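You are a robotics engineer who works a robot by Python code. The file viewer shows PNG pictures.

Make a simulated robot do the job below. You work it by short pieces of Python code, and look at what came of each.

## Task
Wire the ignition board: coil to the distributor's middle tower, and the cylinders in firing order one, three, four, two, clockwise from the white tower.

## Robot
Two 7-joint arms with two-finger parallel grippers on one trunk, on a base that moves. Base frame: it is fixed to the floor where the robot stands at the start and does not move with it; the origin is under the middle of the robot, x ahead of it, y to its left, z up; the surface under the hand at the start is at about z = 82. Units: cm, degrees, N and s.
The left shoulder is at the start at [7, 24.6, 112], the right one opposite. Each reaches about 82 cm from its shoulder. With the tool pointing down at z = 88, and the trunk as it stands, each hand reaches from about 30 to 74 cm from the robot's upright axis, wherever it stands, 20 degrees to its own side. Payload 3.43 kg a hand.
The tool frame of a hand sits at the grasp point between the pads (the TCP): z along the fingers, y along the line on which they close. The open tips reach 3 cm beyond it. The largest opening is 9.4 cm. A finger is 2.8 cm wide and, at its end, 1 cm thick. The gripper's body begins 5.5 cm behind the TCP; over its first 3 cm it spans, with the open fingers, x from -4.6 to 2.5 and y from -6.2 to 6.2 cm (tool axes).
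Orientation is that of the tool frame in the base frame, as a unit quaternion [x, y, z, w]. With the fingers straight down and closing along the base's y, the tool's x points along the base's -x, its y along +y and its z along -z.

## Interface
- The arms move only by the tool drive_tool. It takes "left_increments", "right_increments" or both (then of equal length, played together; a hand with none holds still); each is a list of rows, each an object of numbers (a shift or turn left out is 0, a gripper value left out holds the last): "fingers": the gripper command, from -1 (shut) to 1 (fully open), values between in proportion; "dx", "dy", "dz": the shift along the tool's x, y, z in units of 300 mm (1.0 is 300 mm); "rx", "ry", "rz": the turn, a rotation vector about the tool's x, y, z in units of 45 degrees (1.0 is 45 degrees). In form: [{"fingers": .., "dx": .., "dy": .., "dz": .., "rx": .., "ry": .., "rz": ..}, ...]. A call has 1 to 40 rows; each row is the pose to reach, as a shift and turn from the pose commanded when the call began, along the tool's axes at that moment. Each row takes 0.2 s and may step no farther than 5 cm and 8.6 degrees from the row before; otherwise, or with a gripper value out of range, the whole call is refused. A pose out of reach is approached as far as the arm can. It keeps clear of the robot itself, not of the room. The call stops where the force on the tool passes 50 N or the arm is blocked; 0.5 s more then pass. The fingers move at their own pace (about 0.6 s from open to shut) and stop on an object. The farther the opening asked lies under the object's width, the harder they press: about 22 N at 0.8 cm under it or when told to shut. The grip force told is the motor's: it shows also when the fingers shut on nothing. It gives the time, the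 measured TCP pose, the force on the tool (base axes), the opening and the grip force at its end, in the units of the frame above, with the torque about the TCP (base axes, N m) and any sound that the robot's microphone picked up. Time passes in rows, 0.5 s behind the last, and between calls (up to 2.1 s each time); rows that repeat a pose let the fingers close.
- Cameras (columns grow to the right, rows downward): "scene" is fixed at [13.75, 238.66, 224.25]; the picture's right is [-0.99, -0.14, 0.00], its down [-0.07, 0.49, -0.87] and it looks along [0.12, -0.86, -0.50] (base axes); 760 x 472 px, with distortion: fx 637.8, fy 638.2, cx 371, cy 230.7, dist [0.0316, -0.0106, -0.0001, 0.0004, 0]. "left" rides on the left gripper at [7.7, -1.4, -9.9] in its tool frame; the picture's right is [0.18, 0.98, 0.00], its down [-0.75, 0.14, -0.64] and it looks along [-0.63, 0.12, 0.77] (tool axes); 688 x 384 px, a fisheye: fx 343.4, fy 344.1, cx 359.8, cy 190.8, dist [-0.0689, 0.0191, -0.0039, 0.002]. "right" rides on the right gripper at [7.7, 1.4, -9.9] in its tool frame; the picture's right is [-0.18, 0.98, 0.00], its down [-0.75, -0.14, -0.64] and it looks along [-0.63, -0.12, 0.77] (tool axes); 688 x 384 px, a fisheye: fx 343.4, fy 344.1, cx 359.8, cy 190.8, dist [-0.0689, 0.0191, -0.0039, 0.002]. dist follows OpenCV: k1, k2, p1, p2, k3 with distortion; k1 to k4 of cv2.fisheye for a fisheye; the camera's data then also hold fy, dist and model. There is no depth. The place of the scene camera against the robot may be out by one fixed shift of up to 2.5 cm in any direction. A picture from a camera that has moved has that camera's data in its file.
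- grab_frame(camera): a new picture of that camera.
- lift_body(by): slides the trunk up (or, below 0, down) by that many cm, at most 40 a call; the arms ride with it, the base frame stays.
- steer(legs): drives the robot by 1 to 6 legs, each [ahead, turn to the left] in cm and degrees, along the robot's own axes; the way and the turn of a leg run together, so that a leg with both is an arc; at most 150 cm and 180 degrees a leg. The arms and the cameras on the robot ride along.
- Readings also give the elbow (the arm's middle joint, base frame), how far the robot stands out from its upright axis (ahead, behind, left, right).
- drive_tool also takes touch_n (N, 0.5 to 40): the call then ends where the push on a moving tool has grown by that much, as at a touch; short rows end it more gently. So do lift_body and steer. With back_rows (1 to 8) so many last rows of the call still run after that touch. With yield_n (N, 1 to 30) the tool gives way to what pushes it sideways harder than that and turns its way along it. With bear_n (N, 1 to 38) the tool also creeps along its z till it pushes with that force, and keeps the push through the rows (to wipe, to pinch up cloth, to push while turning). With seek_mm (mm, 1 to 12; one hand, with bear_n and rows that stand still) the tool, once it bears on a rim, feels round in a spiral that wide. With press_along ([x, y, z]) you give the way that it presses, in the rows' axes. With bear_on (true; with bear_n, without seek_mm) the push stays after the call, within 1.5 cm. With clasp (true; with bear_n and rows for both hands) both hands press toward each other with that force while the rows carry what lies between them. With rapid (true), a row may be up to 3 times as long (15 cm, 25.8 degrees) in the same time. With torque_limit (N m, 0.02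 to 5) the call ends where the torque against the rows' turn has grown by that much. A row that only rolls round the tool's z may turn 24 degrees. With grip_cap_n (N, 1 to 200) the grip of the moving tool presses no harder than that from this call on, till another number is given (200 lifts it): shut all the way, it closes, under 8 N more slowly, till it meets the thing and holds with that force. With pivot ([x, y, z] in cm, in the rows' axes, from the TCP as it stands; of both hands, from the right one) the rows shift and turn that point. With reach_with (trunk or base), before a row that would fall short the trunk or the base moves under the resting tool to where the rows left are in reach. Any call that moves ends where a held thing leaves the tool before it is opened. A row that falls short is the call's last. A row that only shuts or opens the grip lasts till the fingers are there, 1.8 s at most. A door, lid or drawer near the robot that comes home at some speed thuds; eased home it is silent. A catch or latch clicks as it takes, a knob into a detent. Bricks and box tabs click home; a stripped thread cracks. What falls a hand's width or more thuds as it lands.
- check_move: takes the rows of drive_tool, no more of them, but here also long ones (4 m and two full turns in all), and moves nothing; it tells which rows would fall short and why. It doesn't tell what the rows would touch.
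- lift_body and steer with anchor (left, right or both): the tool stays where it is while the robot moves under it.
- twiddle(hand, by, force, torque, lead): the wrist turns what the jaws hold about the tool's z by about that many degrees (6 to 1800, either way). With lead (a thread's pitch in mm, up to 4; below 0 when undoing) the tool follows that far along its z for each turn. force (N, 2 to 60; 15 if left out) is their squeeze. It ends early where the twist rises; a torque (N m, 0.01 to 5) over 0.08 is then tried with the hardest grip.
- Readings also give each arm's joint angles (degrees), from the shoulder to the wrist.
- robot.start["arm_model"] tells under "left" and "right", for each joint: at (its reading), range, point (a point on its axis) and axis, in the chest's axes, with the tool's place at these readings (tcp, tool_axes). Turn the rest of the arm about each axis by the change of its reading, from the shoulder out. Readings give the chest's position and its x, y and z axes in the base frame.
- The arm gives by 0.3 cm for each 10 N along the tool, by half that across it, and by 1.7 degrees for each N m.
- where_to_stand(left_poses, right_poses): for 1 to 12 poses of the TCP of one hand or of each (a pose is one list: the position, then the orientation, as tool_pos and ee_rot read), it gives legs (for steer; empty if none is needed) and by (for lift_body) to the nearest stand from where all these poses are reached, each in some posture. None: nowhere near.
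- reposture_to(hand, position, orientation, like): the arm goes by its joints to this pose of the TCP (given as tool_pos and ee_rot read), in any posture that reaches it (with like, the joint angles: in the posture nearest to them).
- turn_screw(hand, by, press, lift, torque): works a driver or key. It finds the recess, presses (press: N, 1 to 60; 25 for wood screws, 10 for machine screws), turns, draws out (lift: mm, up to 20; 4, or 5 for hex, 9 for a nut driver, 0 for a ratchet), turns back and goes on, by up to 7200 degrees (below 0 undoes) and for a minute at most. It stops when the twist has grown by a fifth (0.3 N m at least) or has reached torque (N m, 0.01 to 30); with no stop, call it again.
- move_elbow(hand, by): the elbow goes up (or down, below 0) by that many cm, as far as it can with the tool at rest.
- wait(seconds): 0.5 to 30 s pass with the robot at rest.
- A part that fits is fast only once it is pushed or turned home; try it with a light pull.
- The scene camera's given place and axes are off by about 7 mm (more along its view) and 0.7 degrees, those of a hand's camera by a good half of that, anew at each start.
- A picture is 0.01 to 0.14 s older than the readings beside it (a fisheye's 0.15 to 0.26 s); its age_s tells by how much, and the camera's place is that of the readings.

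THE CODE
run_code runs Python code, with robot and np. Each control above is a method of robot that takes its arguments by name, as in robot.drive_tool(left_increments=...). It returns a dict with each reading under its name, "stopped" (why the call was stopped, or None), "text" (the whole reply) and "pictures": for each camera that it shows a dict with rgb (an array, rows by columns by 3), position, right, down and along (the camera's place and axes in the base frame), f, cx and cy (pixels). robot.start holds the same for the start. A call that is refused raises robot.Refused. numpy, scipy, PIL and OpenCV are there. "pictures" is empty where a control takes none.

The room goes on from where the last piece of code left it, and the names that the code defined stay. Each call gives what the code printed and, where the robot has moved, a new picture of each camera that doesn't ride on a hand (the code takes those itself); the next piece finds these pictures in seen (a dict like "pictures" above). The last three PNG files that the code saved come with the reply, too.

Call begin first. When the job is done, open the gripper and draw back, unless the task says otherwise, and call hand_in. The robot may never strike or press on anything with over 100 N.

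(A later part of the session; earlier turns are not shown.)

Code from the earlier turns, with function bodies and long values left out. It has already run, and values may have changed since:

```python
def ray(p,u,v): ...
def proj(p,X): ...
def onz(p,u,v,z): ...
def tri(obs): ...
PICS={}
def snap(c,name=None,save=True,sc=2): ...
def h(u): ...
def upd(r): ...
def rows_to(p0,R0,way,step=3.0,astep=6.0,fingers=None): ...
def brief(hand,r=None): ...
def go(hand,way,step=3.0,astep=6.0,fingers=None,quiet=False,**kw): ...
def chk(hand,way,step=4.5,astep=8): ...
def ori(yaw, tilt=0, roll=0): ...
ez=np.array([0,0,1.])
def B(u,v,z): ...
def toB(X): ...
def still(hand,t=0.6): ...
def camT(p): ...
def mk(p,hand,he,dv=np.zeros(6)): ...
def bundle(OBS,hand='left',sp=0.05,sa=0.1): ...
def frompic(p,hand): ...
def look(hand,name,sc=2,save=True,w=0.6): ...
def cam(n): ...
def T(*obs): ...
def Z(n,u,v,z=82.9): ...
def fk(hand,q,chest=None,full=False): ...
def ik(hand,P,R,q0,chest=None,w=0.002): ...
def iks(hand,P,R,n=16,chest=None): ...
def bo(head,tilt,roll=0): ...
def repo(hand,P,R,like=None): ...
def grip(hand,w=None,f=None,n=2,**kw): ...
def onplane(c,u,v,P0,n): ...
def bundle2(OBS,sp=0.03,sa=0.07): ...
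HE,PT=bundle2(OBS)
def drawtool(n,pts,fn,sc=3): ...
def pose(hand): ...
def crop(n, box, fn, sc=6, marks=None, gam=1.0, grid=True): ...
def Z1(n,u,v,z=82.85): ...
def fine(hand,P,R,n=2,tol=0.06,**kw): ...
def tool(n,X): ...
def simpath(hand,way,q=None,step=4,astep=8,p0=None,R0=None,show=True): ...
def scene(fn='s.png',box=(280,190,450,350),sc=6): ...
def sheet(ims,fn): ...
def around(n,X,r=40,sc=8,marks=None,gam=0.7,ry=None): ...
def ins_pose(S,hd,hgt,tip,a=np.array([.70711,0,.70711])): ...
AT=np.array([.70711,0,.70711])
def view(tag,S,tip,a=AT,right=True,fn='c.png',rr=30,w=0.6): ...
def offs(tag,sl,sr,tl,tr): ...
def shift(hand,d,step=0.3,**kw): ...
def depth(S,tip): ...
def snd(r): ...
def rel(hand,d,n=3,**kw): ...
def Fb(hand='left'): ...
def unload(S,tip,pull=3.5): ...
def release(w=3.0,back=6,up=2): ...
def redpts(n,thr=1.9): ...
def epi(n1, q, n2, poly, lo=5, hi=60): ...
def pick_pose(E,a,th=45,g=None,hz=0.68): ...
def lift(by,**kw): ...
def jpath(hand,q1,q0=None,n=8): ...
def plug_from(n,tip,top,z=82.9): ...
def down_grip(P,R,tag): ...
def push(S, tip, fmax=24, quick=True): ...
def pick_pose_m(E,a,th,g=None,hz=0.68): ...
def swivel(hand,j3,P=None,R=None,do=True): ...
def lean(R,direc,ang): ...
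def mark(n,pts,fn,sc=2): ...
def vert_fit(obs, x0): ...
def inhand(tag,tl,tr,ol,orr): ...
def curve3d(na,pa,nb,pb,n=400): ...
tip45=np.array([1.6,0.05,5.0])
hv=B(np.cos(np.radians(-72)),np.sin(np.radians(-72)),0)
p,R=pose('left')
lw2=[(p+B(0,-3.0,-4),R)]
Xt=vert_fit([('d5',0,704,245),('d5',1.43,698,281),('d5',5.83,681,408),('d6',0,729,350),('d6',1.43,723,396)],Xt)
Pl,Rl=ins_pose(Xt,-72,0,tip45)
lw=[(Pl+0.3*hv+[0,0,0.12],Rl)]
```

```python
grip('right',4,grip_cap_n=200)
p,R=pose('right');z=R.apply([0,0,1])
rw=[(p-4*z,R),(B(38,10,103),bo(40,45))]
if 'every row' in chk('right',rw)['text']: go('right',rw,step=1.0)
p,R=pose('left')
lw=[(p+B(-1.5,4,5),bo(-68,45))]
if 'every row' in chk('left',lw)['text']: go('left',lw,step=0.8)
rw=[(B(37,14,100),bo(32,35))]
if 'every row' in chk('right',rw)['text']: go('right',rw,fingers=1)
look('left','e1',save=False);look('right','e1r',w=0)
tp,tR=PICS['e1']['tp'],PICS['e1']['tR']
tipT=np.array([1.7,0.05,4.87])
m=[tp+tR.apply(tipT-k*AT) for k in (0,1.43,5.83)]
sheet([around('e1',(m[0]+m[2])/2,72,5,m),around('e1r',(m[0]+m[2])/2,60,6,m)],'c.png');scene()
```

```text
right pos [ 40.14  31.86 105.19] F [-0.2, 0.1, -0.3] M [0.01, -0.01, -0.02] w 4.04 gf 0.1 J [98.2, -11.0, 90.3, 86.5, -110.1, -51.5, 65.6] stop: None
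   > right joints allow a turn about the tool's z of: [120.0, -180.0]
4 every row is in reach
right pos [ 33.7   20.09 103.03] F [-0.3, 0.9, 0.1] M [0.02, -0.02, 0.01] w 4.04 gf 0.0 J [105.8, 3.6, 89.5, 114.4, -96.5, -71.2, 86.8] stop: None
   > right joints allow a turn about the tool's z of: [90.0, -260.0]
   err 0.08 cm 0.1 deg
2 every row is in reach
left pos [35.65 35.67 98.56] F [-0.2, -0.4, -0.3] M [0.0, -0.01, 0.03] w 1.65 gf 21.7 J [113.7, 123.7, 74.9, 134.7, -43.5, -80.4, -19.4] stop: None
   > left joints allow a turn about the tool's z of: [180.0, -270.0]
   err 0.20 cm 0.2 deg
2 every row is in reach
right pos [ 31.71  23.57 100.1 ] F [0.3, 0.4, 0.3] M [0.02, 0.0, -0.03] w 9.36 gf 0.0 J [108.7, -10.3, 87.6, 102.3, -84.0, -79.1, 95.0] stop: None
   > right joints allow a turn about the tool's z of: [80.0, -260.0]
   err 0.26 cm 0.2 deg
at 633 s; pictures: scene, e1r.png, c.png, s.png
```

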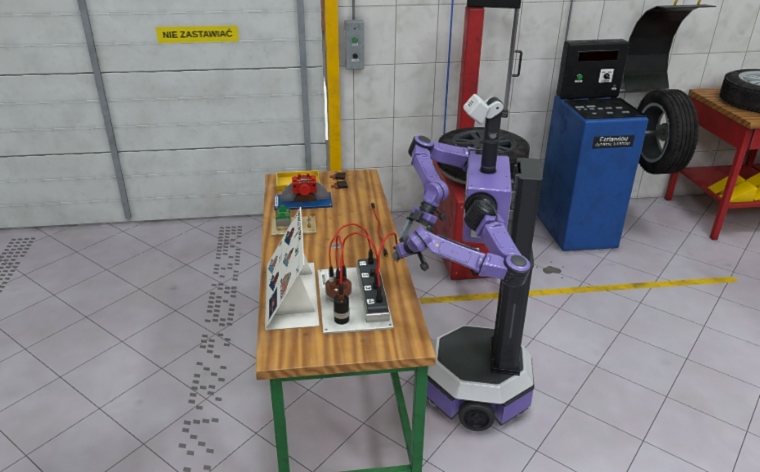

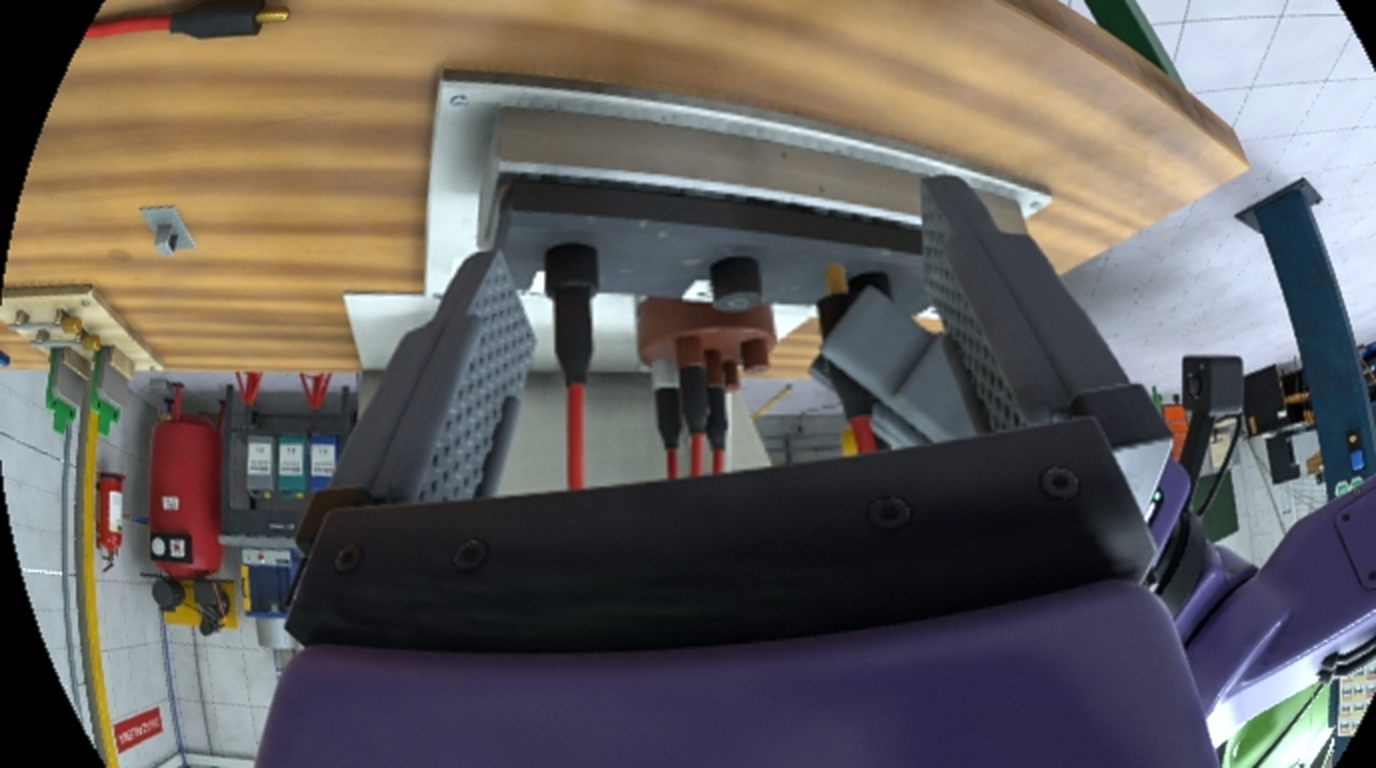

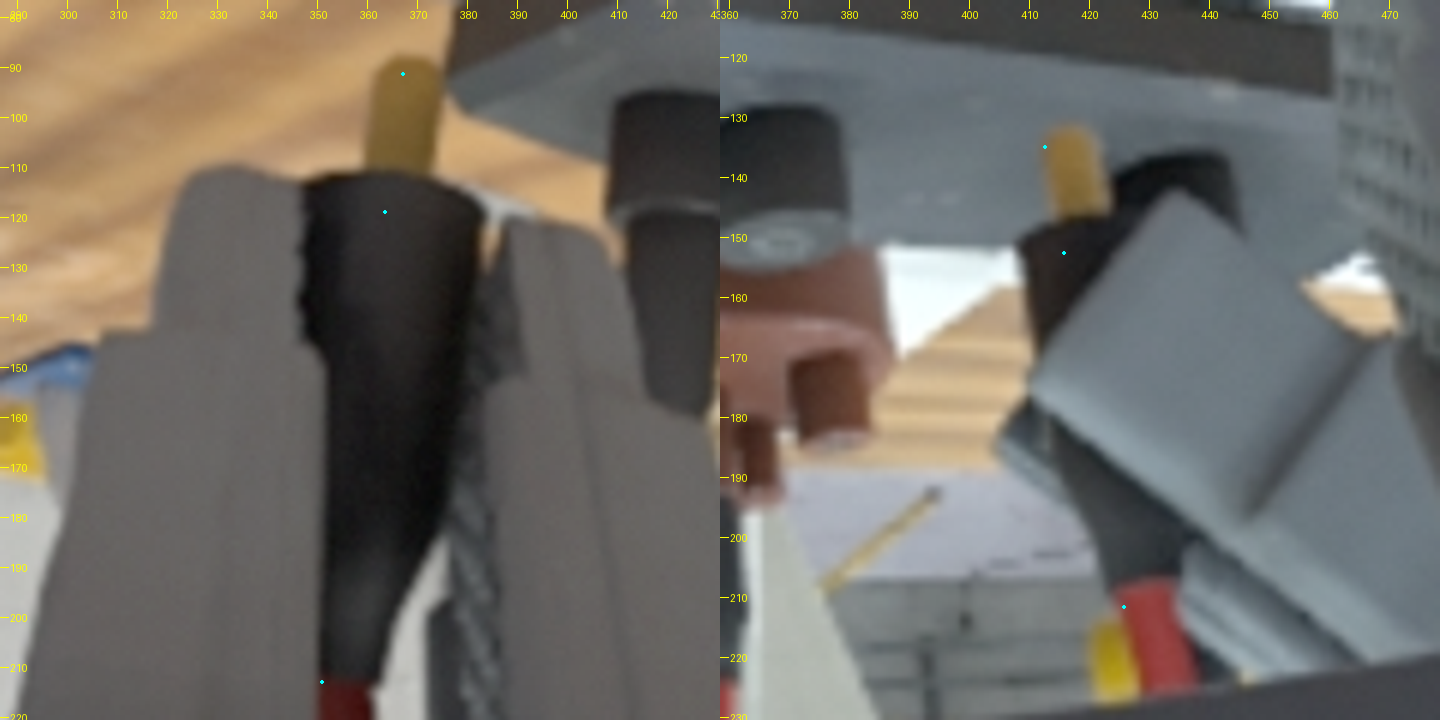

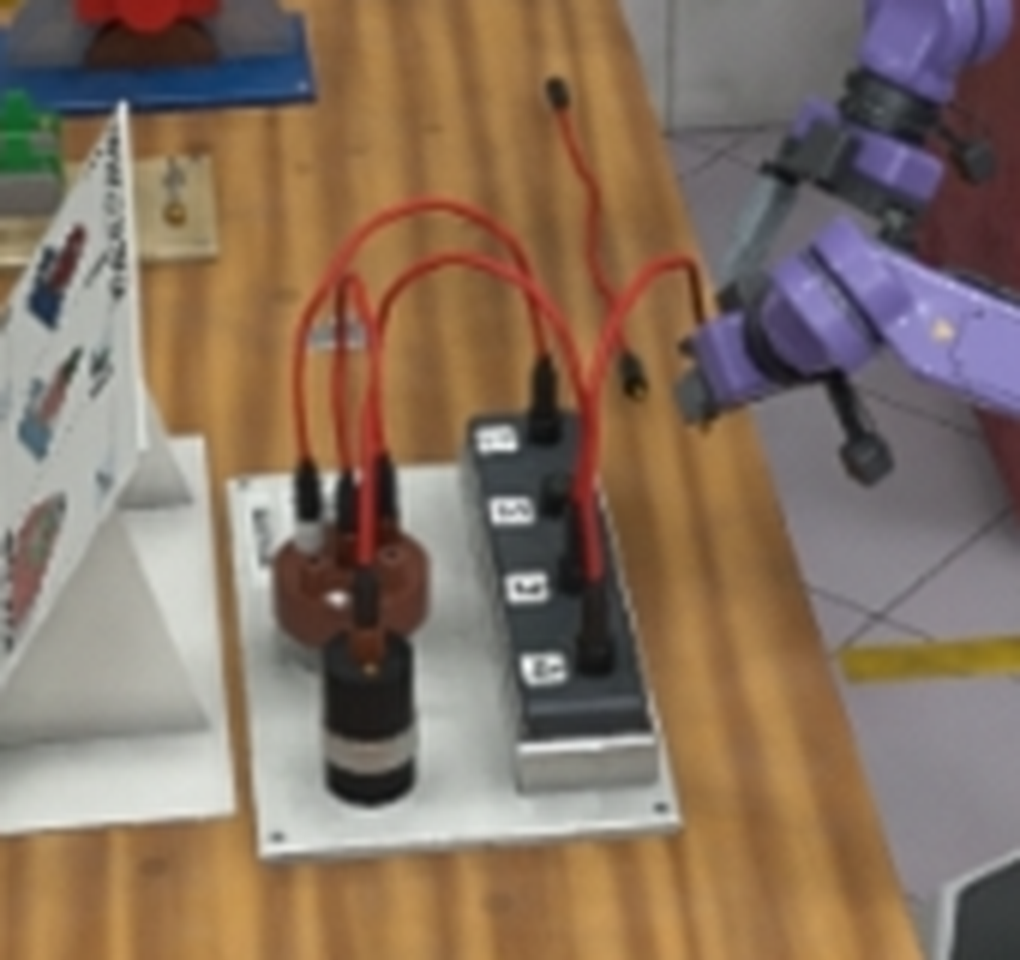

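```python
tipT,aT=inhand('e1',(368.3,88.0),(416.3,131.6),(353.5,212.5),(429.3,208.3))
S=PT['D4']
hd=-68
way=[ins_pose(B(43,34,95),hd,0,tipT,aT),ins_pose(B(42.5,46,96),hd,0,tipT,aT),ins_pose(B(49,52,97),hd,0,tipT,aT),ins_pose(B(57,50,97),hd,0,tipT,aT),ins_pose(B(61,42,97),hd,0,tipT,aT),ins_pose(B(63.5,35,96),hd,0,tipT,aT),ins_pose(S,hd,2,tipT,aT),ins_pose(S,hd,-1.4,tipT,aT)]
q=simpath('left',way)
r=chk('left',way)
```

```text
tip [2.   0.01 4.77] top [-2.13  0.11  0.62] L 5.86 a [ 0.71 -0.02  0.71] theta 44.8 [array([-0.6, -1.7]), array([-0.3,  1.1])] [array([-0.1, -2.2]), array([0.1, 1.4])]
[42.18 35.77 99.8 ] [112. 133.  83. 123. -29. -99. -29.] maxerr 0.00 maxstep 7 elbow [  5.  49. 104.]
[ 41.68  47.77 100.8 ] [ 109.  129.   88.  100.  -17. -116.  -36.] maxerr 0.00 maxstep 6 elbow [  6.  49. 106.]
[ 48.18  53.77 101.8 ] [ 109.  112.   88.   75.  -13. -122.  -40.] maxerr 0.00 maxstep 9 elbow [ 14.  51. 109.]
[ 56.18  51.77 101.8 ] [ 108.   98.   83.   62.  -14. -115.  -45.] maxerr 0.00 maxstep 5 elbow [ 21.  50. 111.]
[ 60.18  43.77 101.8 ] [ 108.   95.   81.   73.  -20. -101.  -43.] maxerr 0.00 maxstep 5 elbow [ 22.  50. 111.]
[ 62.68  36.77 100.8 ] [106.  91.  79.  80. -25. -89. -42.] maxerr 0.00 maxstep 6 elbow [ 24.  49. 111.]
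[64.64 32.03 98.11] [103.  87.  77.  82. -28. -78. -44.] maxerr 0.00 maxstep 5 elbow [ 26.  48. 112.]
[64.64 32.03 94.71] [100.  86.  74.  82. -27. -73. -49.] maxerr 0.00 maxstep 6 elbow [ 26.  48. 111.]
17 every row is in reach
at 633 s; pictures: scene
```

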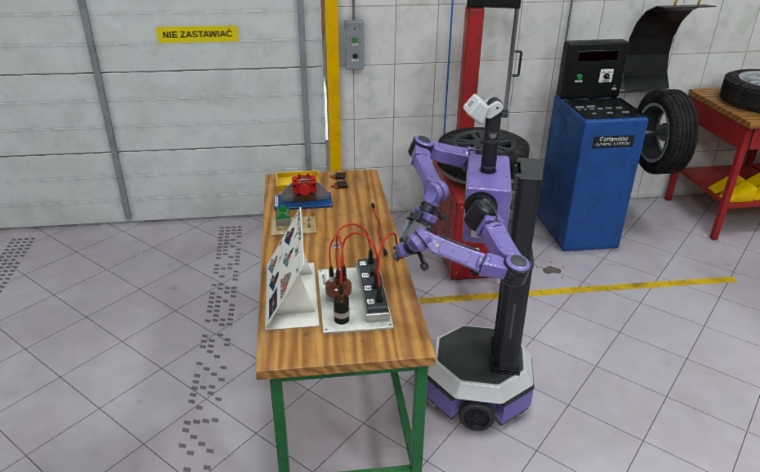

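```python
go('left',way[:4],step=1.5)
look('left','e2');scene();print(Fb())
```

```text
left pos [ 39.75  65.38 101.39] F [-0.8, 0.1, -0.3] M [-0.02, -0.01, 0.03] w 1.65 gf 21.9 J [107.3, 97.2, 83.3, 61.2, -13.6, -115.4, -45.0] stop: None
   > left joints allow a turn about the tool's z of: [130.0, -220.0]
   err 0.24 cm 0.6 deg
[ 0.    0.73 -0.8 ]
at 640 s; pictures: scene, e2.png, s.png
```

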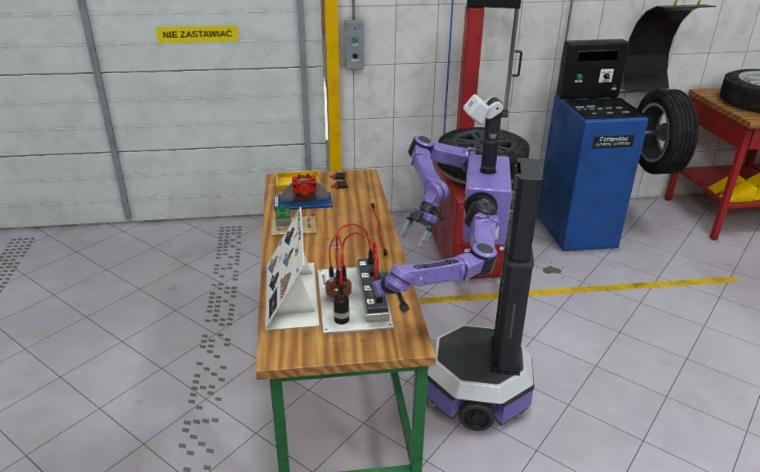

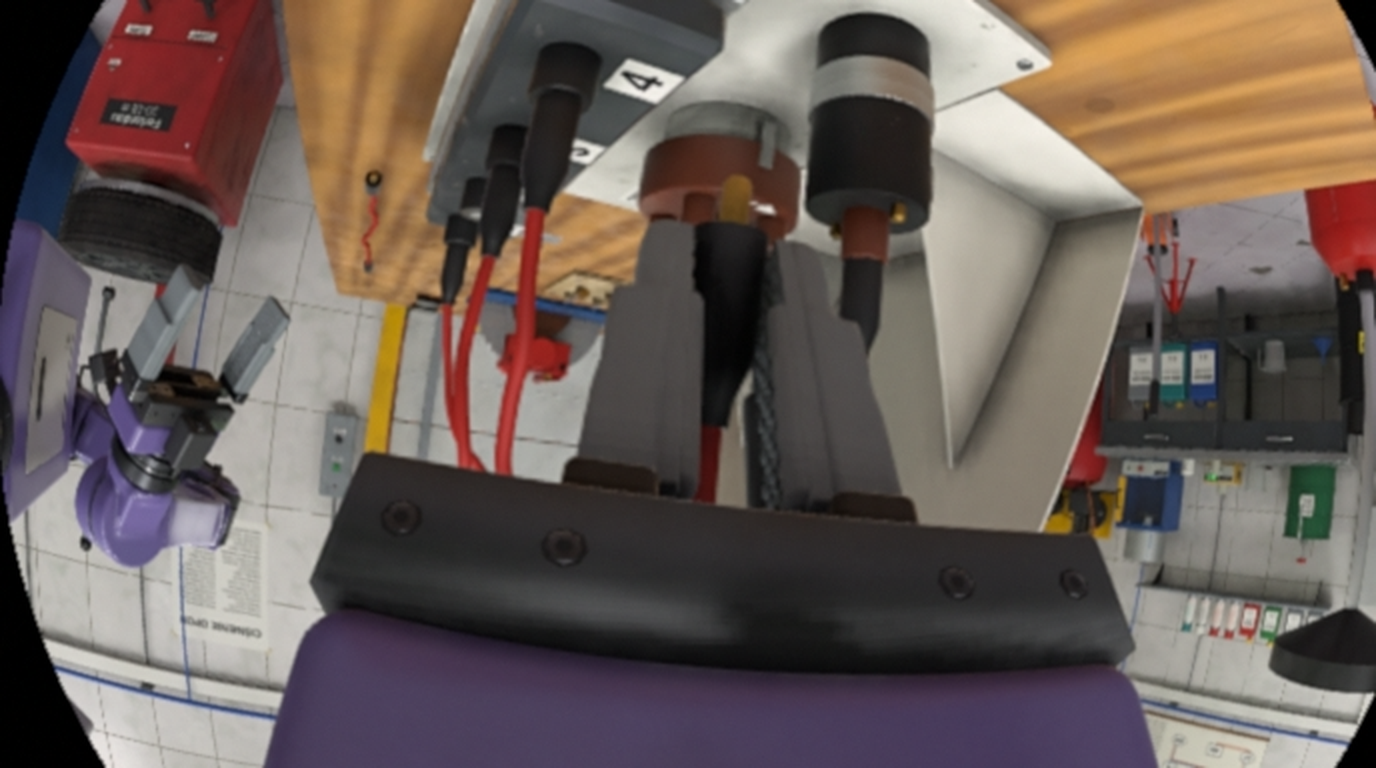

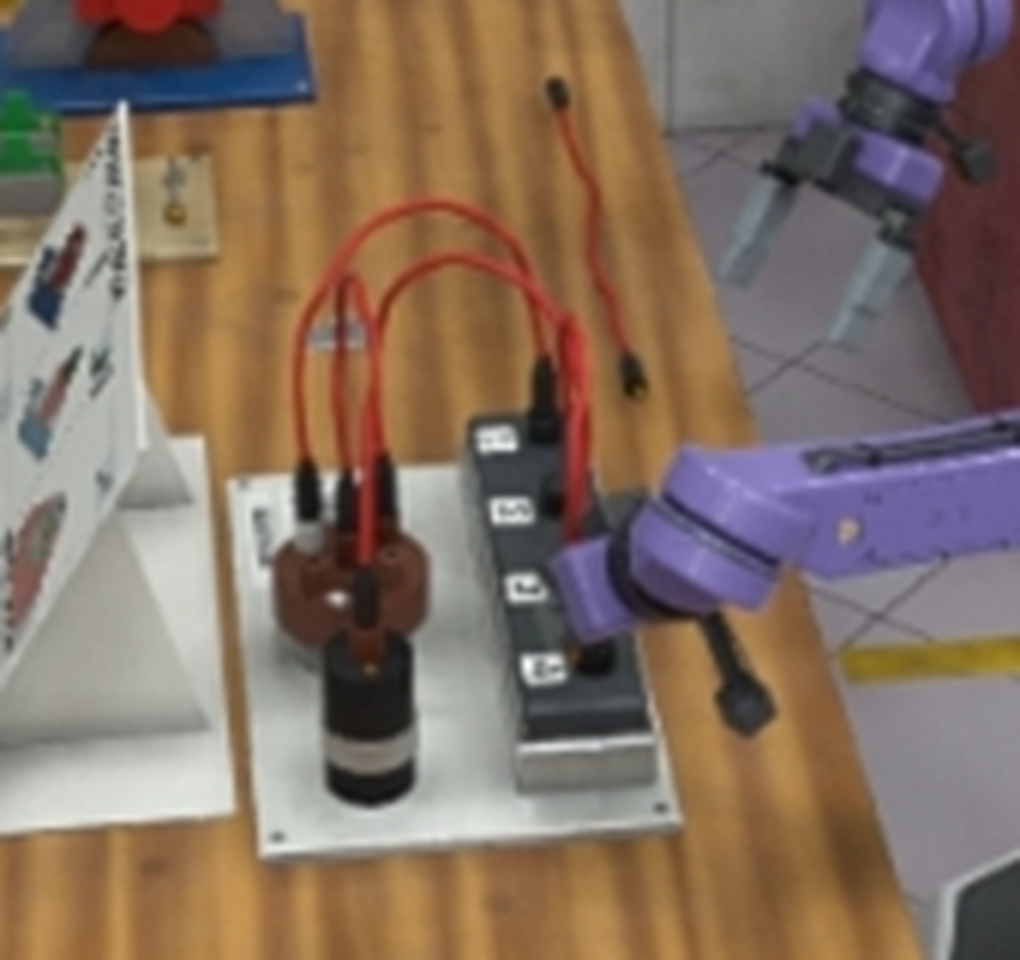

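```python
r=go('left',way[4:7],step=1.0,touch_n=4)
if not r['stopped']:
    go('left',ins_pose(S,hd,0.8,tipT,aT),step=0.3,touch_n=4)
    rw=[(B(46,18,99),bo(38,42))]
    if 'every row' in chk('right',rw)['text']: go('right',rw,step=2)
    view('e3',S,tipT,aT,rr=20);scene()
```

```text
left pos [53.52 48.64 98.06] F [-0.6, 0.3, -0.9] M [0.02, -0.02, 0.02] w 1.65 gf 22.3 J [104.0, 85.7, 75.5, 81.1, -27.3, -78.5, -43.5] stop: None
   > left joints allow a turn about the tool's z of: [130.0, -210.0]
   err 0.15 cm 0.1 deg
left pos [53.44 48.87 96.72] F [0.1, 0.8, -0.3] M [0.01, 0.02, -0.03] w 1.65 gf 22.2 J [103.1, 85.9, 74.6, 81.1, -27.1, -76.8, -45.5] stop: None
   > left joints allow a turn about the tool's z of: [120.0, -220.0]
   err 0.16 cm 0.2 deg
3 every row is in reach
right pos [39.24 30.04 99.07] F [0.0, -0.3, 0.1] M [-0.04, 0.02, 0.0] w 9.36 gf 0.0 J [99.2, -16.1, 86.4, 82.8, -95.8, -66.9, 73.9] stop: None
   > right joints allow a turn about the tool's z of: [100.0, -240.0]
   err 0.04 cm 0.1 deg
tip-socket (bench) [0.15 0.05 0.81] axis [-0.  0. -1.] F [ 0.7 -0.1  0.4] socket px [366.31  70.81] tip px [367.74  86.28]
at 653 s; pictures: scene, c.png, s.png
```

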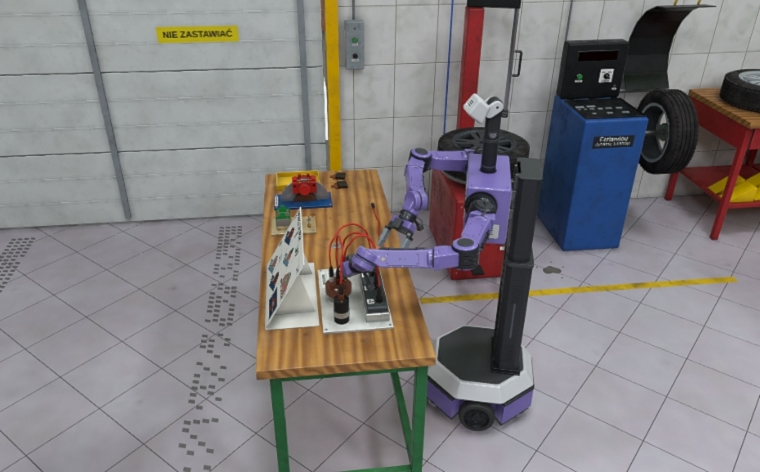

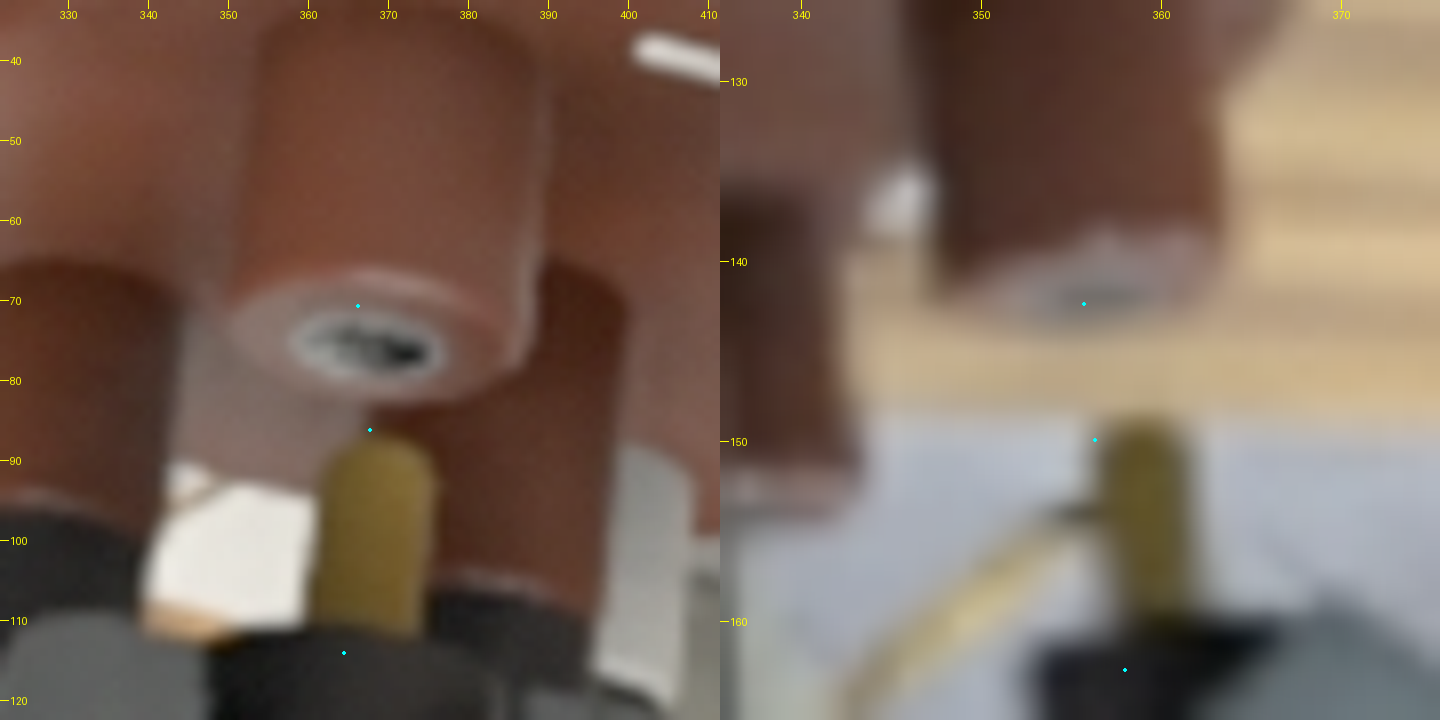

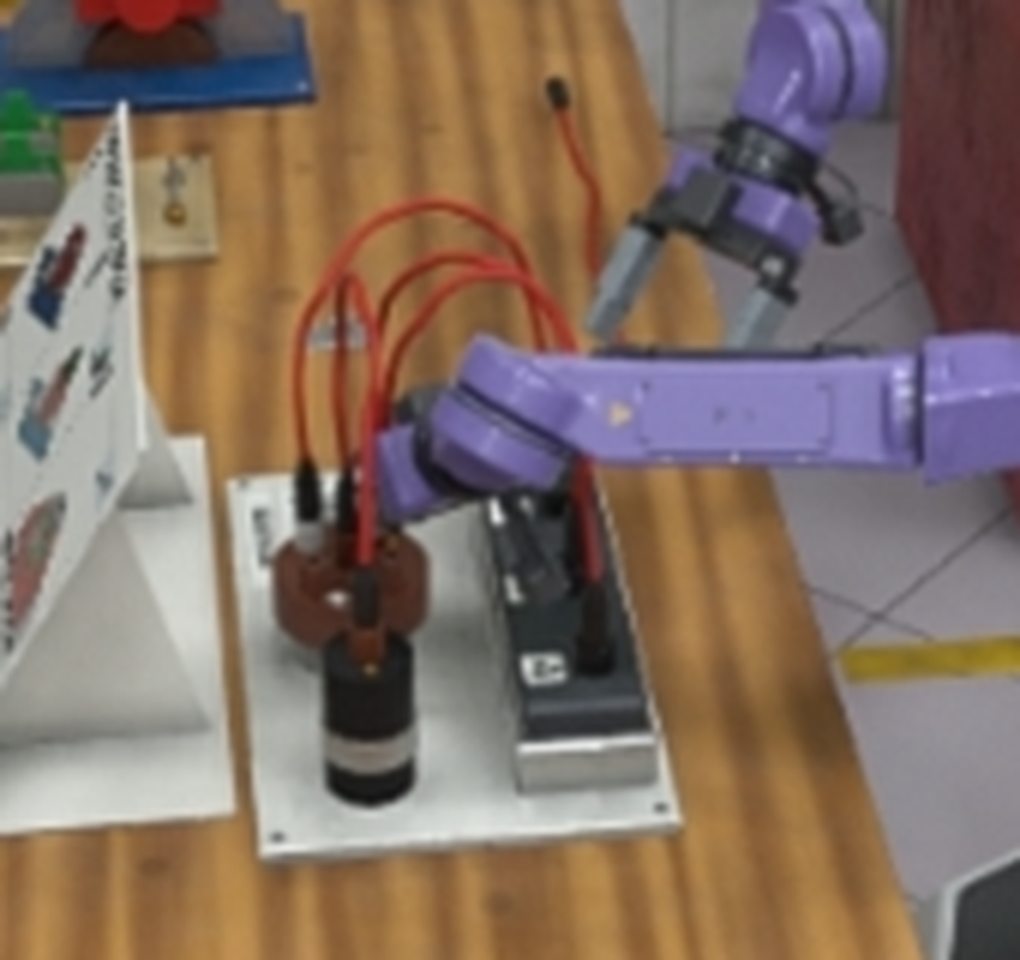

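```python
d=offs('e3',(367.9,75.4),(355.6,141.0),(369.3,87.8),(358.8,148.6))
shift('left',[d[0],d[1],-0.3])
view('e4',S,tipT,aT,rr=20)
```

```text
socket [65.54 30.22 91.32] tip [65.54 30.53 92.14] socket-tip [-0.   -0.31 -0.81] [array([-0.7, -3.7]), array([-0.5,  1.6])] [array([-0.5, -3. ]), array([-0.4,  1.3])]
left pos [53.44 48.46 96.47] F [-0.1, -0.1, 0.6] M [-0.03, -0.01, -0.05] w 1.65 gf 21.8 J [102.6, 85.9, 74.1, 81.7, -27.3, -75.5, -46.2] stop: None
   > left joints allow a turn about the tool's z of: [120.0, -220.0]
   err 0.21 cm 0.2 deg
tip-socket (bench) [-0.02 -0.23  0.47] axis [-0. -0. -1.] F [ 0.48  0.59 -0.7 ] socket px [371.69  76.16] tip px [367.74  86.28]
at 655 s; pictures: scene, c.png
```

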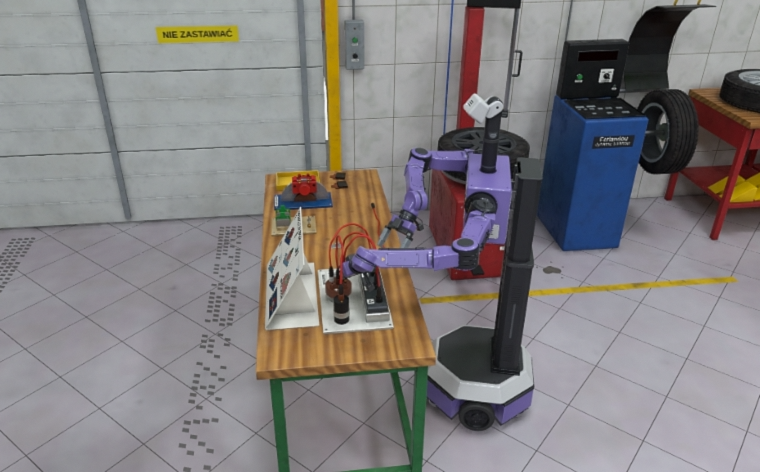

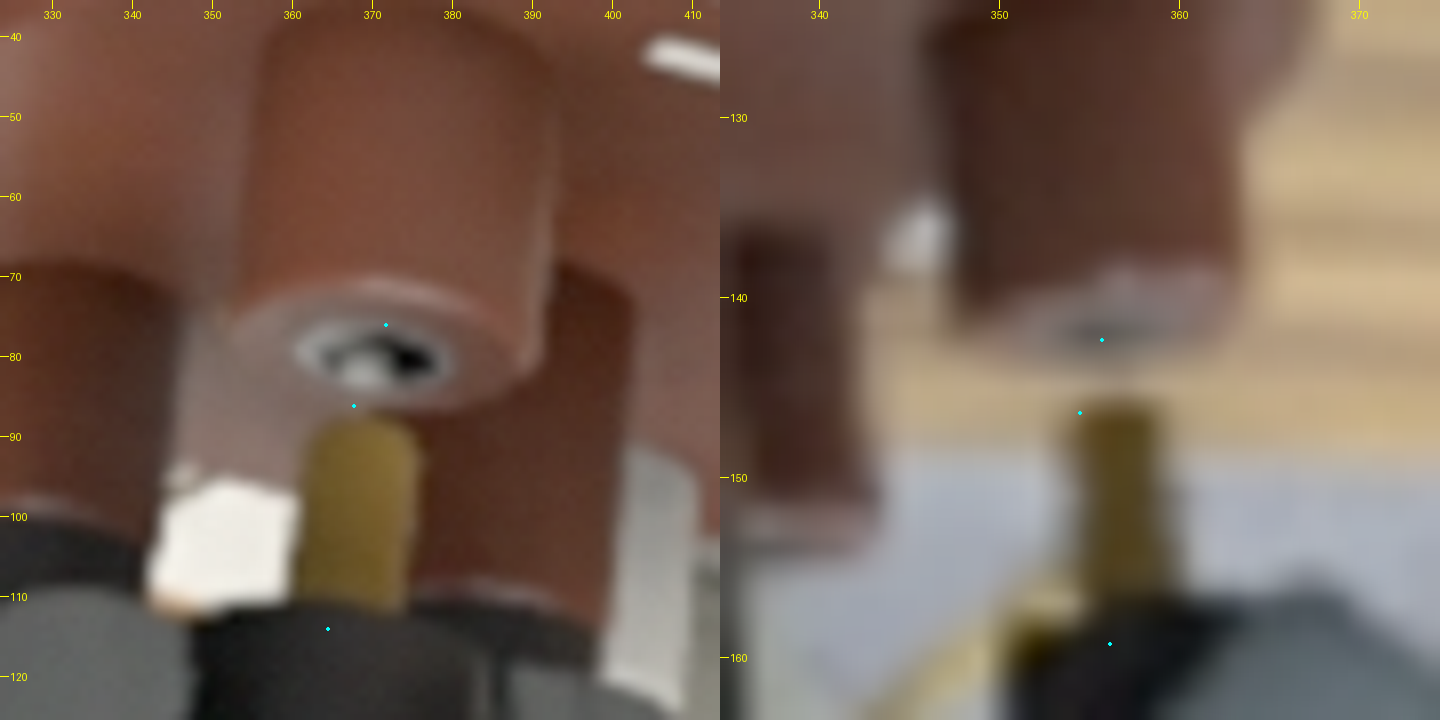

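```python
def push2(S,tip):
    ok=push(S,tip)
    if not ok and depth(S,tip)[2]>-0.45:
        for i in range(3):
            r=rel('left',[0,0,-0.15]);print(depth(S,tip),Fb(),snd(r))
            if Fb()[2]>5: break
        if Fb()[2]<5 and depth(S,tip)[2]<-0.3: ok=push(S,tip)
    print(ok,depth(S,tip),Fb());return ok
ok=push2(S,tipT)
view('e5',S,tipT,aT,rr=20)
```

```text
left pos [53.49 48.54 95.21] F [-0.8, 1.3, 1.1] M [0.07, -0.02, 0.03] w 1.65 gf 21.9 J [101.7, 85.7, 73.0, 81.4, -27.1, -73.6, -48.3] stop: stopped in row 22 (left hand): the force on the tool changed by as much as was asked; the commanded pose now lies on the row's line, as far along as the tool got
   > left joints allow a turn about the tool's z of: [120.0, -220.0]
   > stopped in row 22 (left hand): the force on the tool changed by as much as was asked; the commanded pose now lies on the row's line, as far along as the tool got
   err 0.58 cm 0.2 deg
guard [-0.09 -0.03 -0.89] [-0.41  1.47  1.1 ]
   [ 0.01 -0.12 -0.75] [1.07 2.29 3.2 ] []
   [-0.   -0.18 -0.92] [0.87 1.21 7.7 ] []
   [ 0.03 -0.09 -1.03] [ 1.2   2.36 10.  ] []
   [ 0.01 -0.09 -1.1 ] [ 0.76  2.28 12.2 ] []
   [ 0.01 -0.14 -0.99] [ 0.5   1.73 13.8 ] []
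   [-0.06 -0.11 -1.33] [1.22 0.27 9.5 ] ['heard: snap']
  home [ 0.07 -0.14 -1.52] [ 1.54  1.02 13.4 ] []
True [ 0.07 -0.14 -1.52] [ 1.54  1.02 13.4 ]
tip-socket (bench) [ 0.08 -0.14 -1.52] axis [ 0.01 -0.01 -1.  ] F [ 1.29  0.88 13.8 ] socket px [364.54 115.06] tip px [367.74  86.28]
at 666 s; pictures: scene, c.png
```

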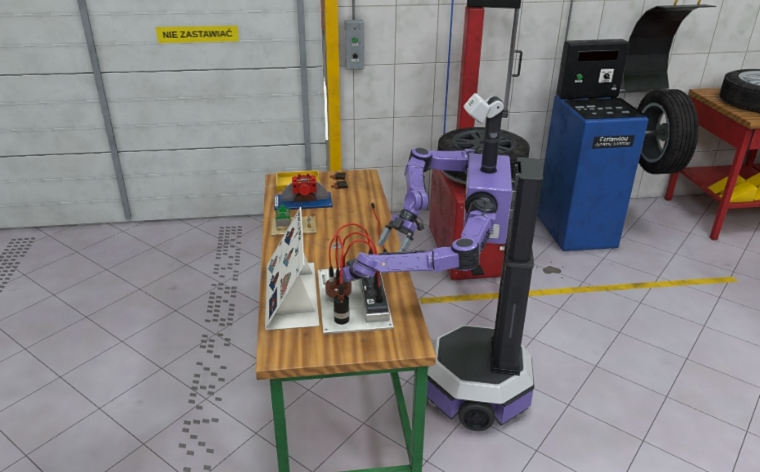

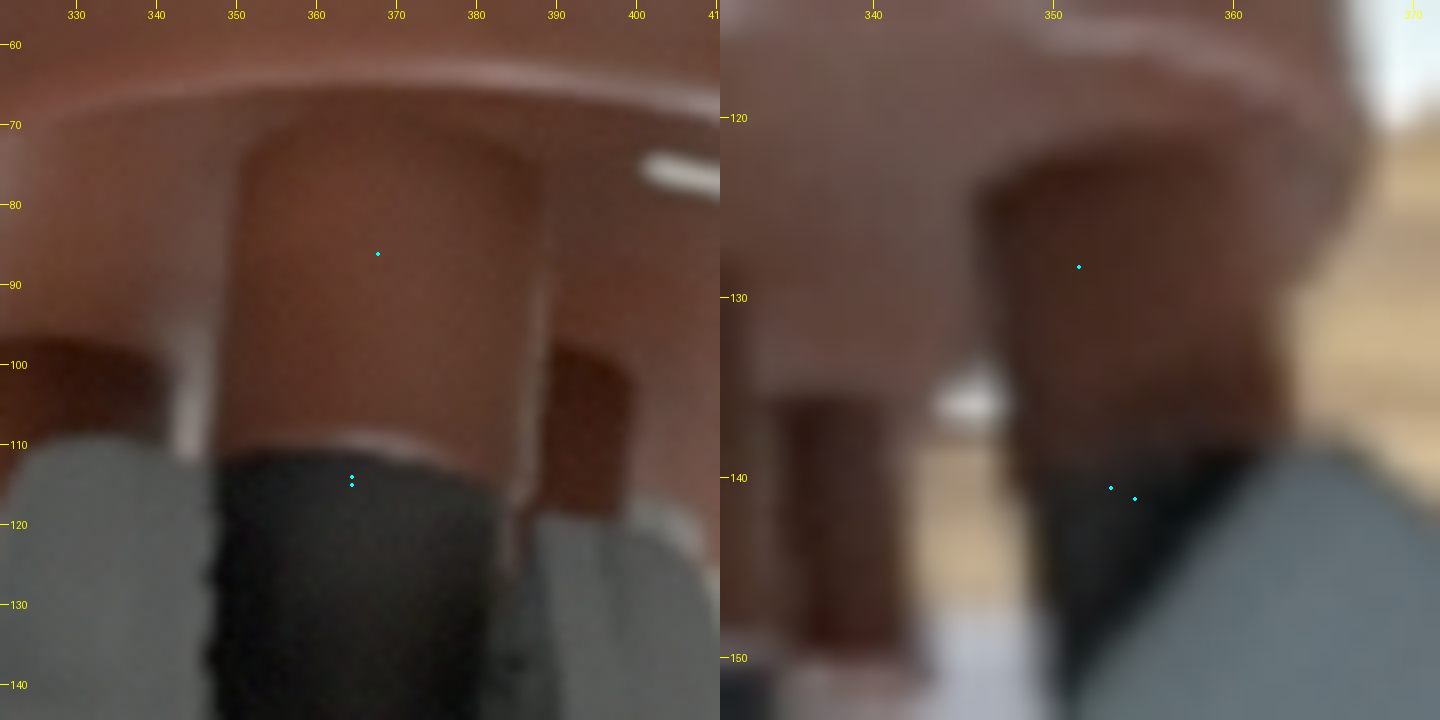

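```python
r=rel('left',[0,0,-0.2]);print(depth(S,tipT),Fb(),snd(r))
unload(S,tipT)
grip('left',2.5)
p,R=pose('left');z=R.apply([0,0,1]);hv=B(np.cos(np.radians(hd)),np.sin(np.radians(hd)),0)
way=[(p-3*z,R),(p-3*z-6*hv+[0,0,1],R),(p-3*z-15*hv+[0,0,4],R)]
if 'every row' in chk('left',way)['text']:
    go('left',way,step=0.8,touch_n=5)
    grip('left',f=1)
    look('left','f1');look('right','f1r',w=0);scene()
```

```text
[ 0.06 -0.15 -1.42] [ 1.24  2.87 16.7 ] []
   [ 0.12 -0.15 -1.42] [0.92 0.67 7.3 ] []
   [ 0.08 -0.15 -1.4 ] [ 2.54 -0.21 -0.9 ] []
   [ 0.05 -0.21 -1.42] [-0.95 -2.95 -4.3 ] []
pull [ 0.05 -0.21 -1.41] [ 0.29 -2.27 -4.  ]
rest [ 0.06 -0.22 -1.42] [ 0.63 -2.16 -3.7 ] []
left pos [53.44 48.71 94.56] F [-0.1, 0.3, -0.6] M [-0.05, -0.01, -0.03] w 2.48 gf 0.0 J [101.7, 85.7, 72.0, 81.2, -26.9, -72.8, -49.9] stop: None
   > left joints allow a turn about the tool's z of: [120.0, -220.0]
6 every row is in reach
left pos [ 42.89  62.2  100.77] F [-0.6, -0.6, 0.3] M [0.05, -0.01, -0.01] w 2.48 gf 0.2 J [109.6, 96.7, 78.4, 67.7, -17.7, -106.0, -46.5] stop: None
   > left joints allow a turn about the tool's z of: [130.0, -220.0]
   err 0.13 cm 0.1 deg
left pos [ 42.92  62.2  100.74] F [-0.6, 0.1, -0.4] M [0.01, 0.03, -0.04] w 9.39 gf 0.0 J [109.6, 96.6, 78.3, 67.6, -17.6, -105.9, -46.6] stop: None
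   > left joints allow a turn about the tool's z of: [130.0, -220.0]
at 681 s; pictures: scene, f1.png, f1r.png, s.png
```

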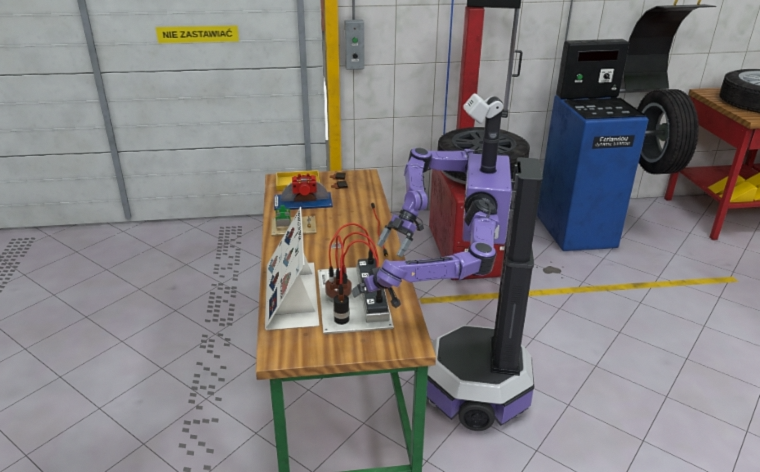

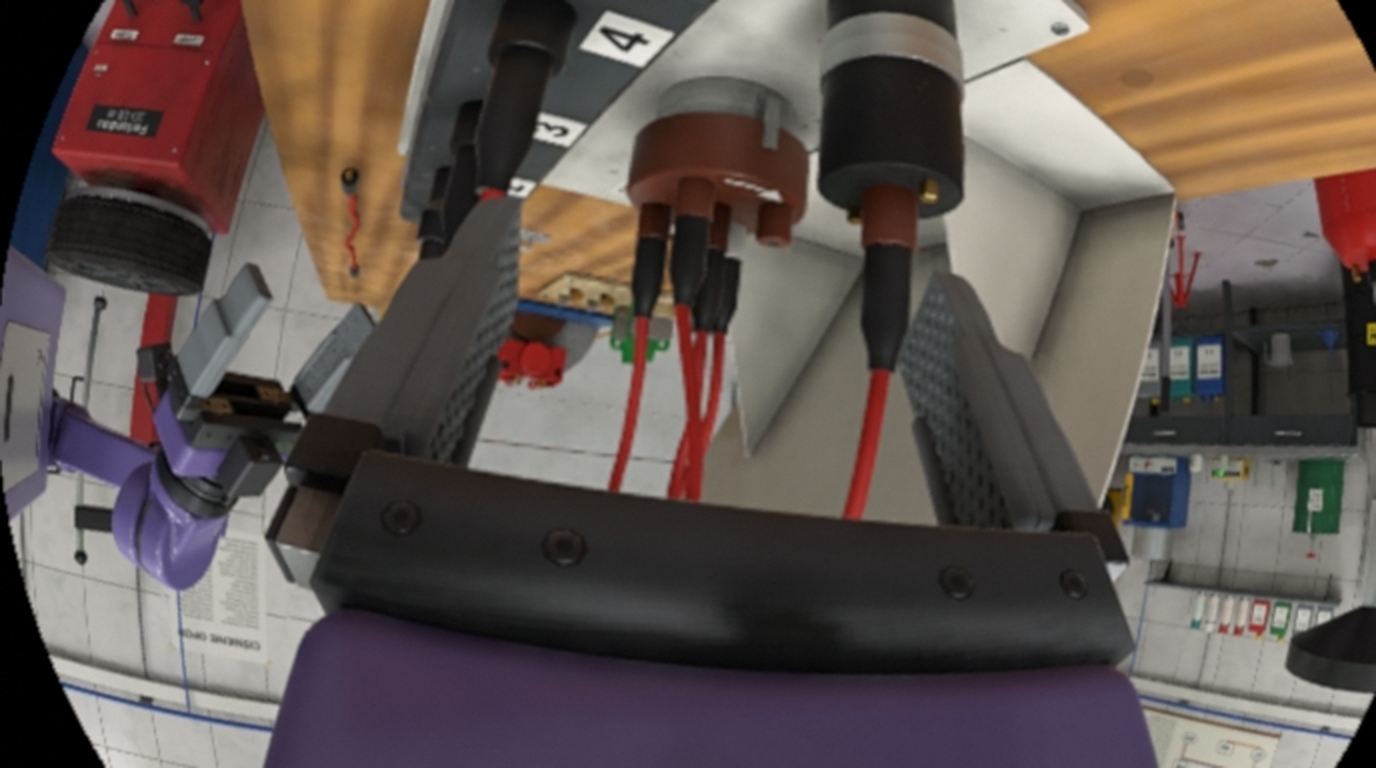

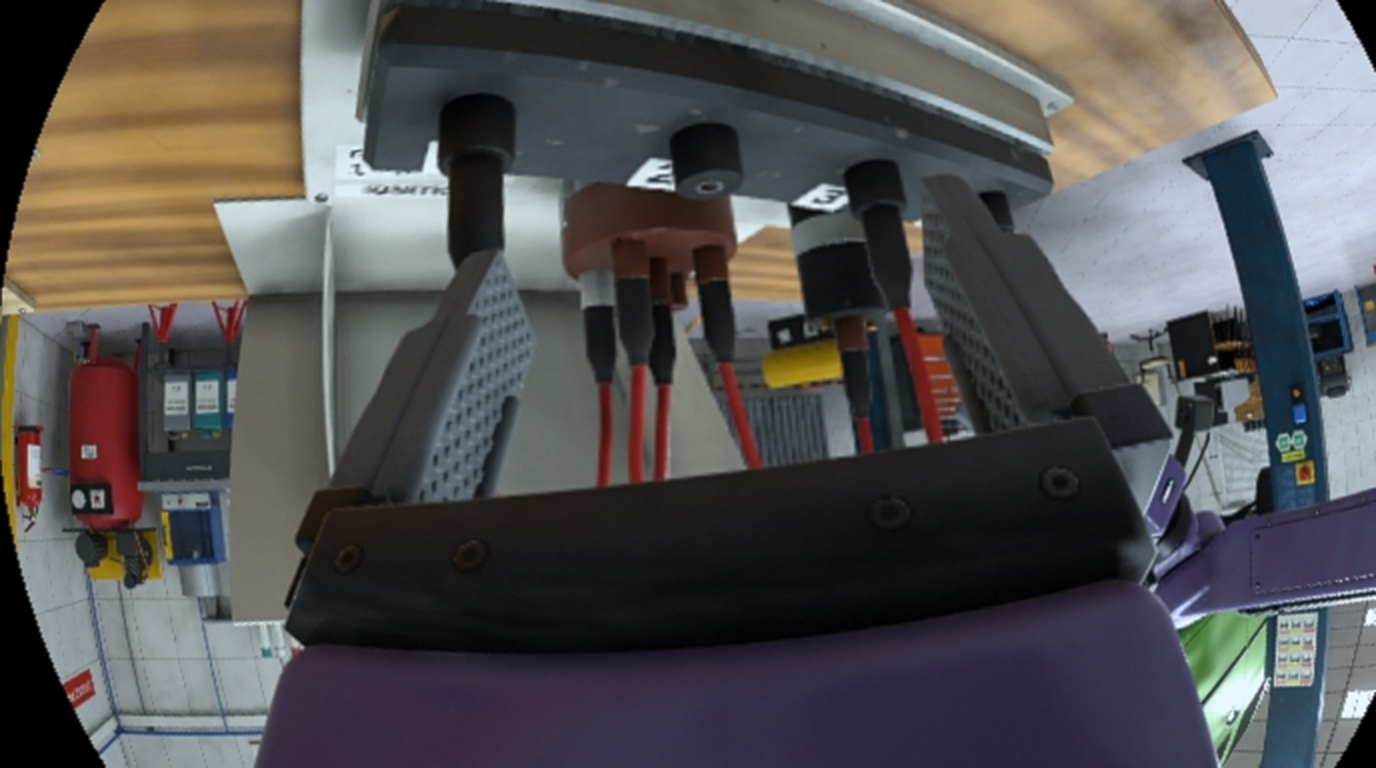

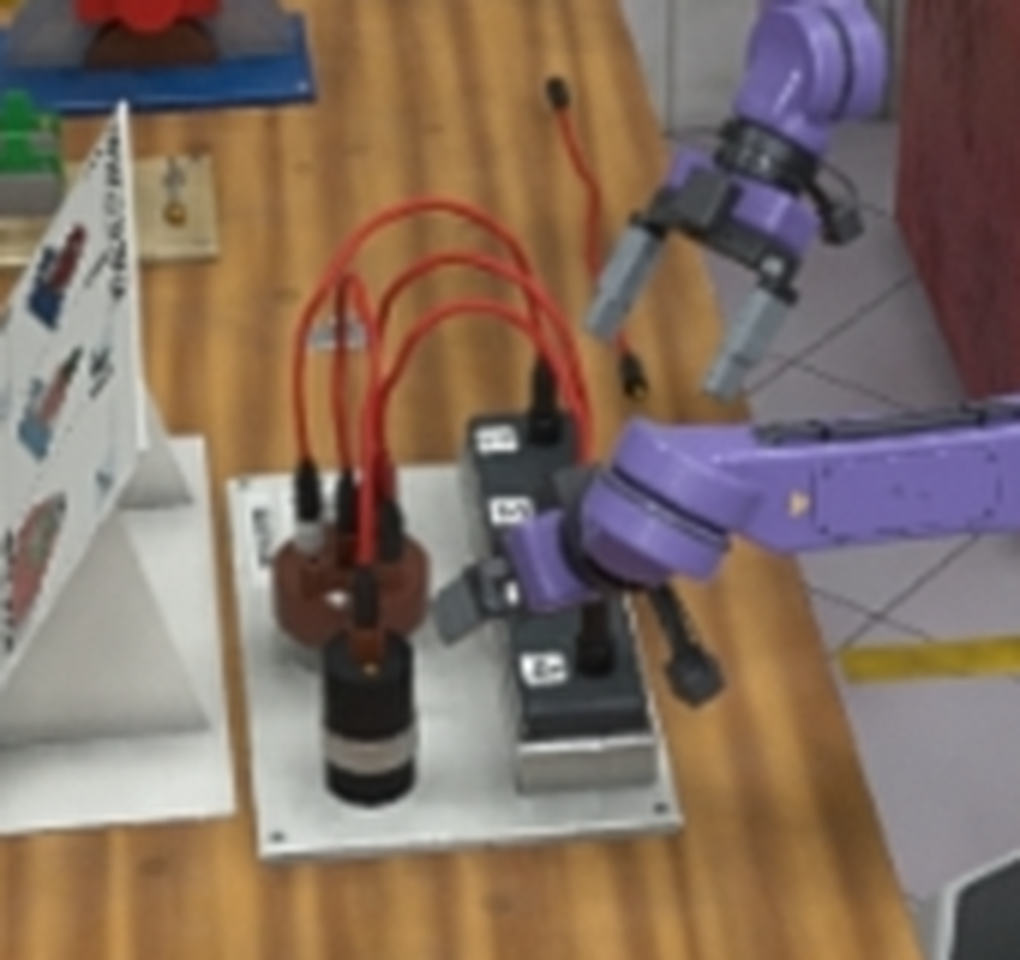

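```python
lw=[(B(58,56,108),bo(-80,58))]
rw=[(B(39,17,107),bo(35,58))]
simpath('left',lw);simpath('right',rw)
if 'every row' in chk('left',lw)['text']: go('left',lw)
if 'every row' in chk('right',rw)['text']: go('right',rw)
look('left','g1');look('right','g1r',w=0);scene()
```

```text
[ 58.  56. 108.] [ 116.   71.   48.   12.   55. -162.  -34.] maxerr 2.10 maxstep 39 elbow [ 32.  44. 115.]
[ 39.  17. 107.] [ 106.   -9.   91.  106. -110.  -76.  102.] maxerr 0.00 maxstep 10 elbow [ 28. -26. 120.]
3 left hand would fall short: row 3 (row 3: the arm is stretched; short by 2.9 cm and 5.0 degrees; no clear posture reaches the last pose from here; it does with the tool turned by [24.0, -1.0, 18.0] degrees about the base axes; with reach_with the robot looks for a place from which the rows are in reach)
3 every row is in reach
right pos [ 32.78  27.27 107.1 ] F [0.6, 1.3, 0.4] M [0.0, 0.0, -0.02] w 9.36 gf 0.0 J [107.9, -9.3, 90.7, 105.7, -110.3, -74.8, 102.2] stop: None
   > right joints allow a turn about the tool's z of: [90.0, -220.0]
   err 0.16 cm 0.1 deg
at 683 s; pictures: scene, g1.png, g1r.png, s.png
```

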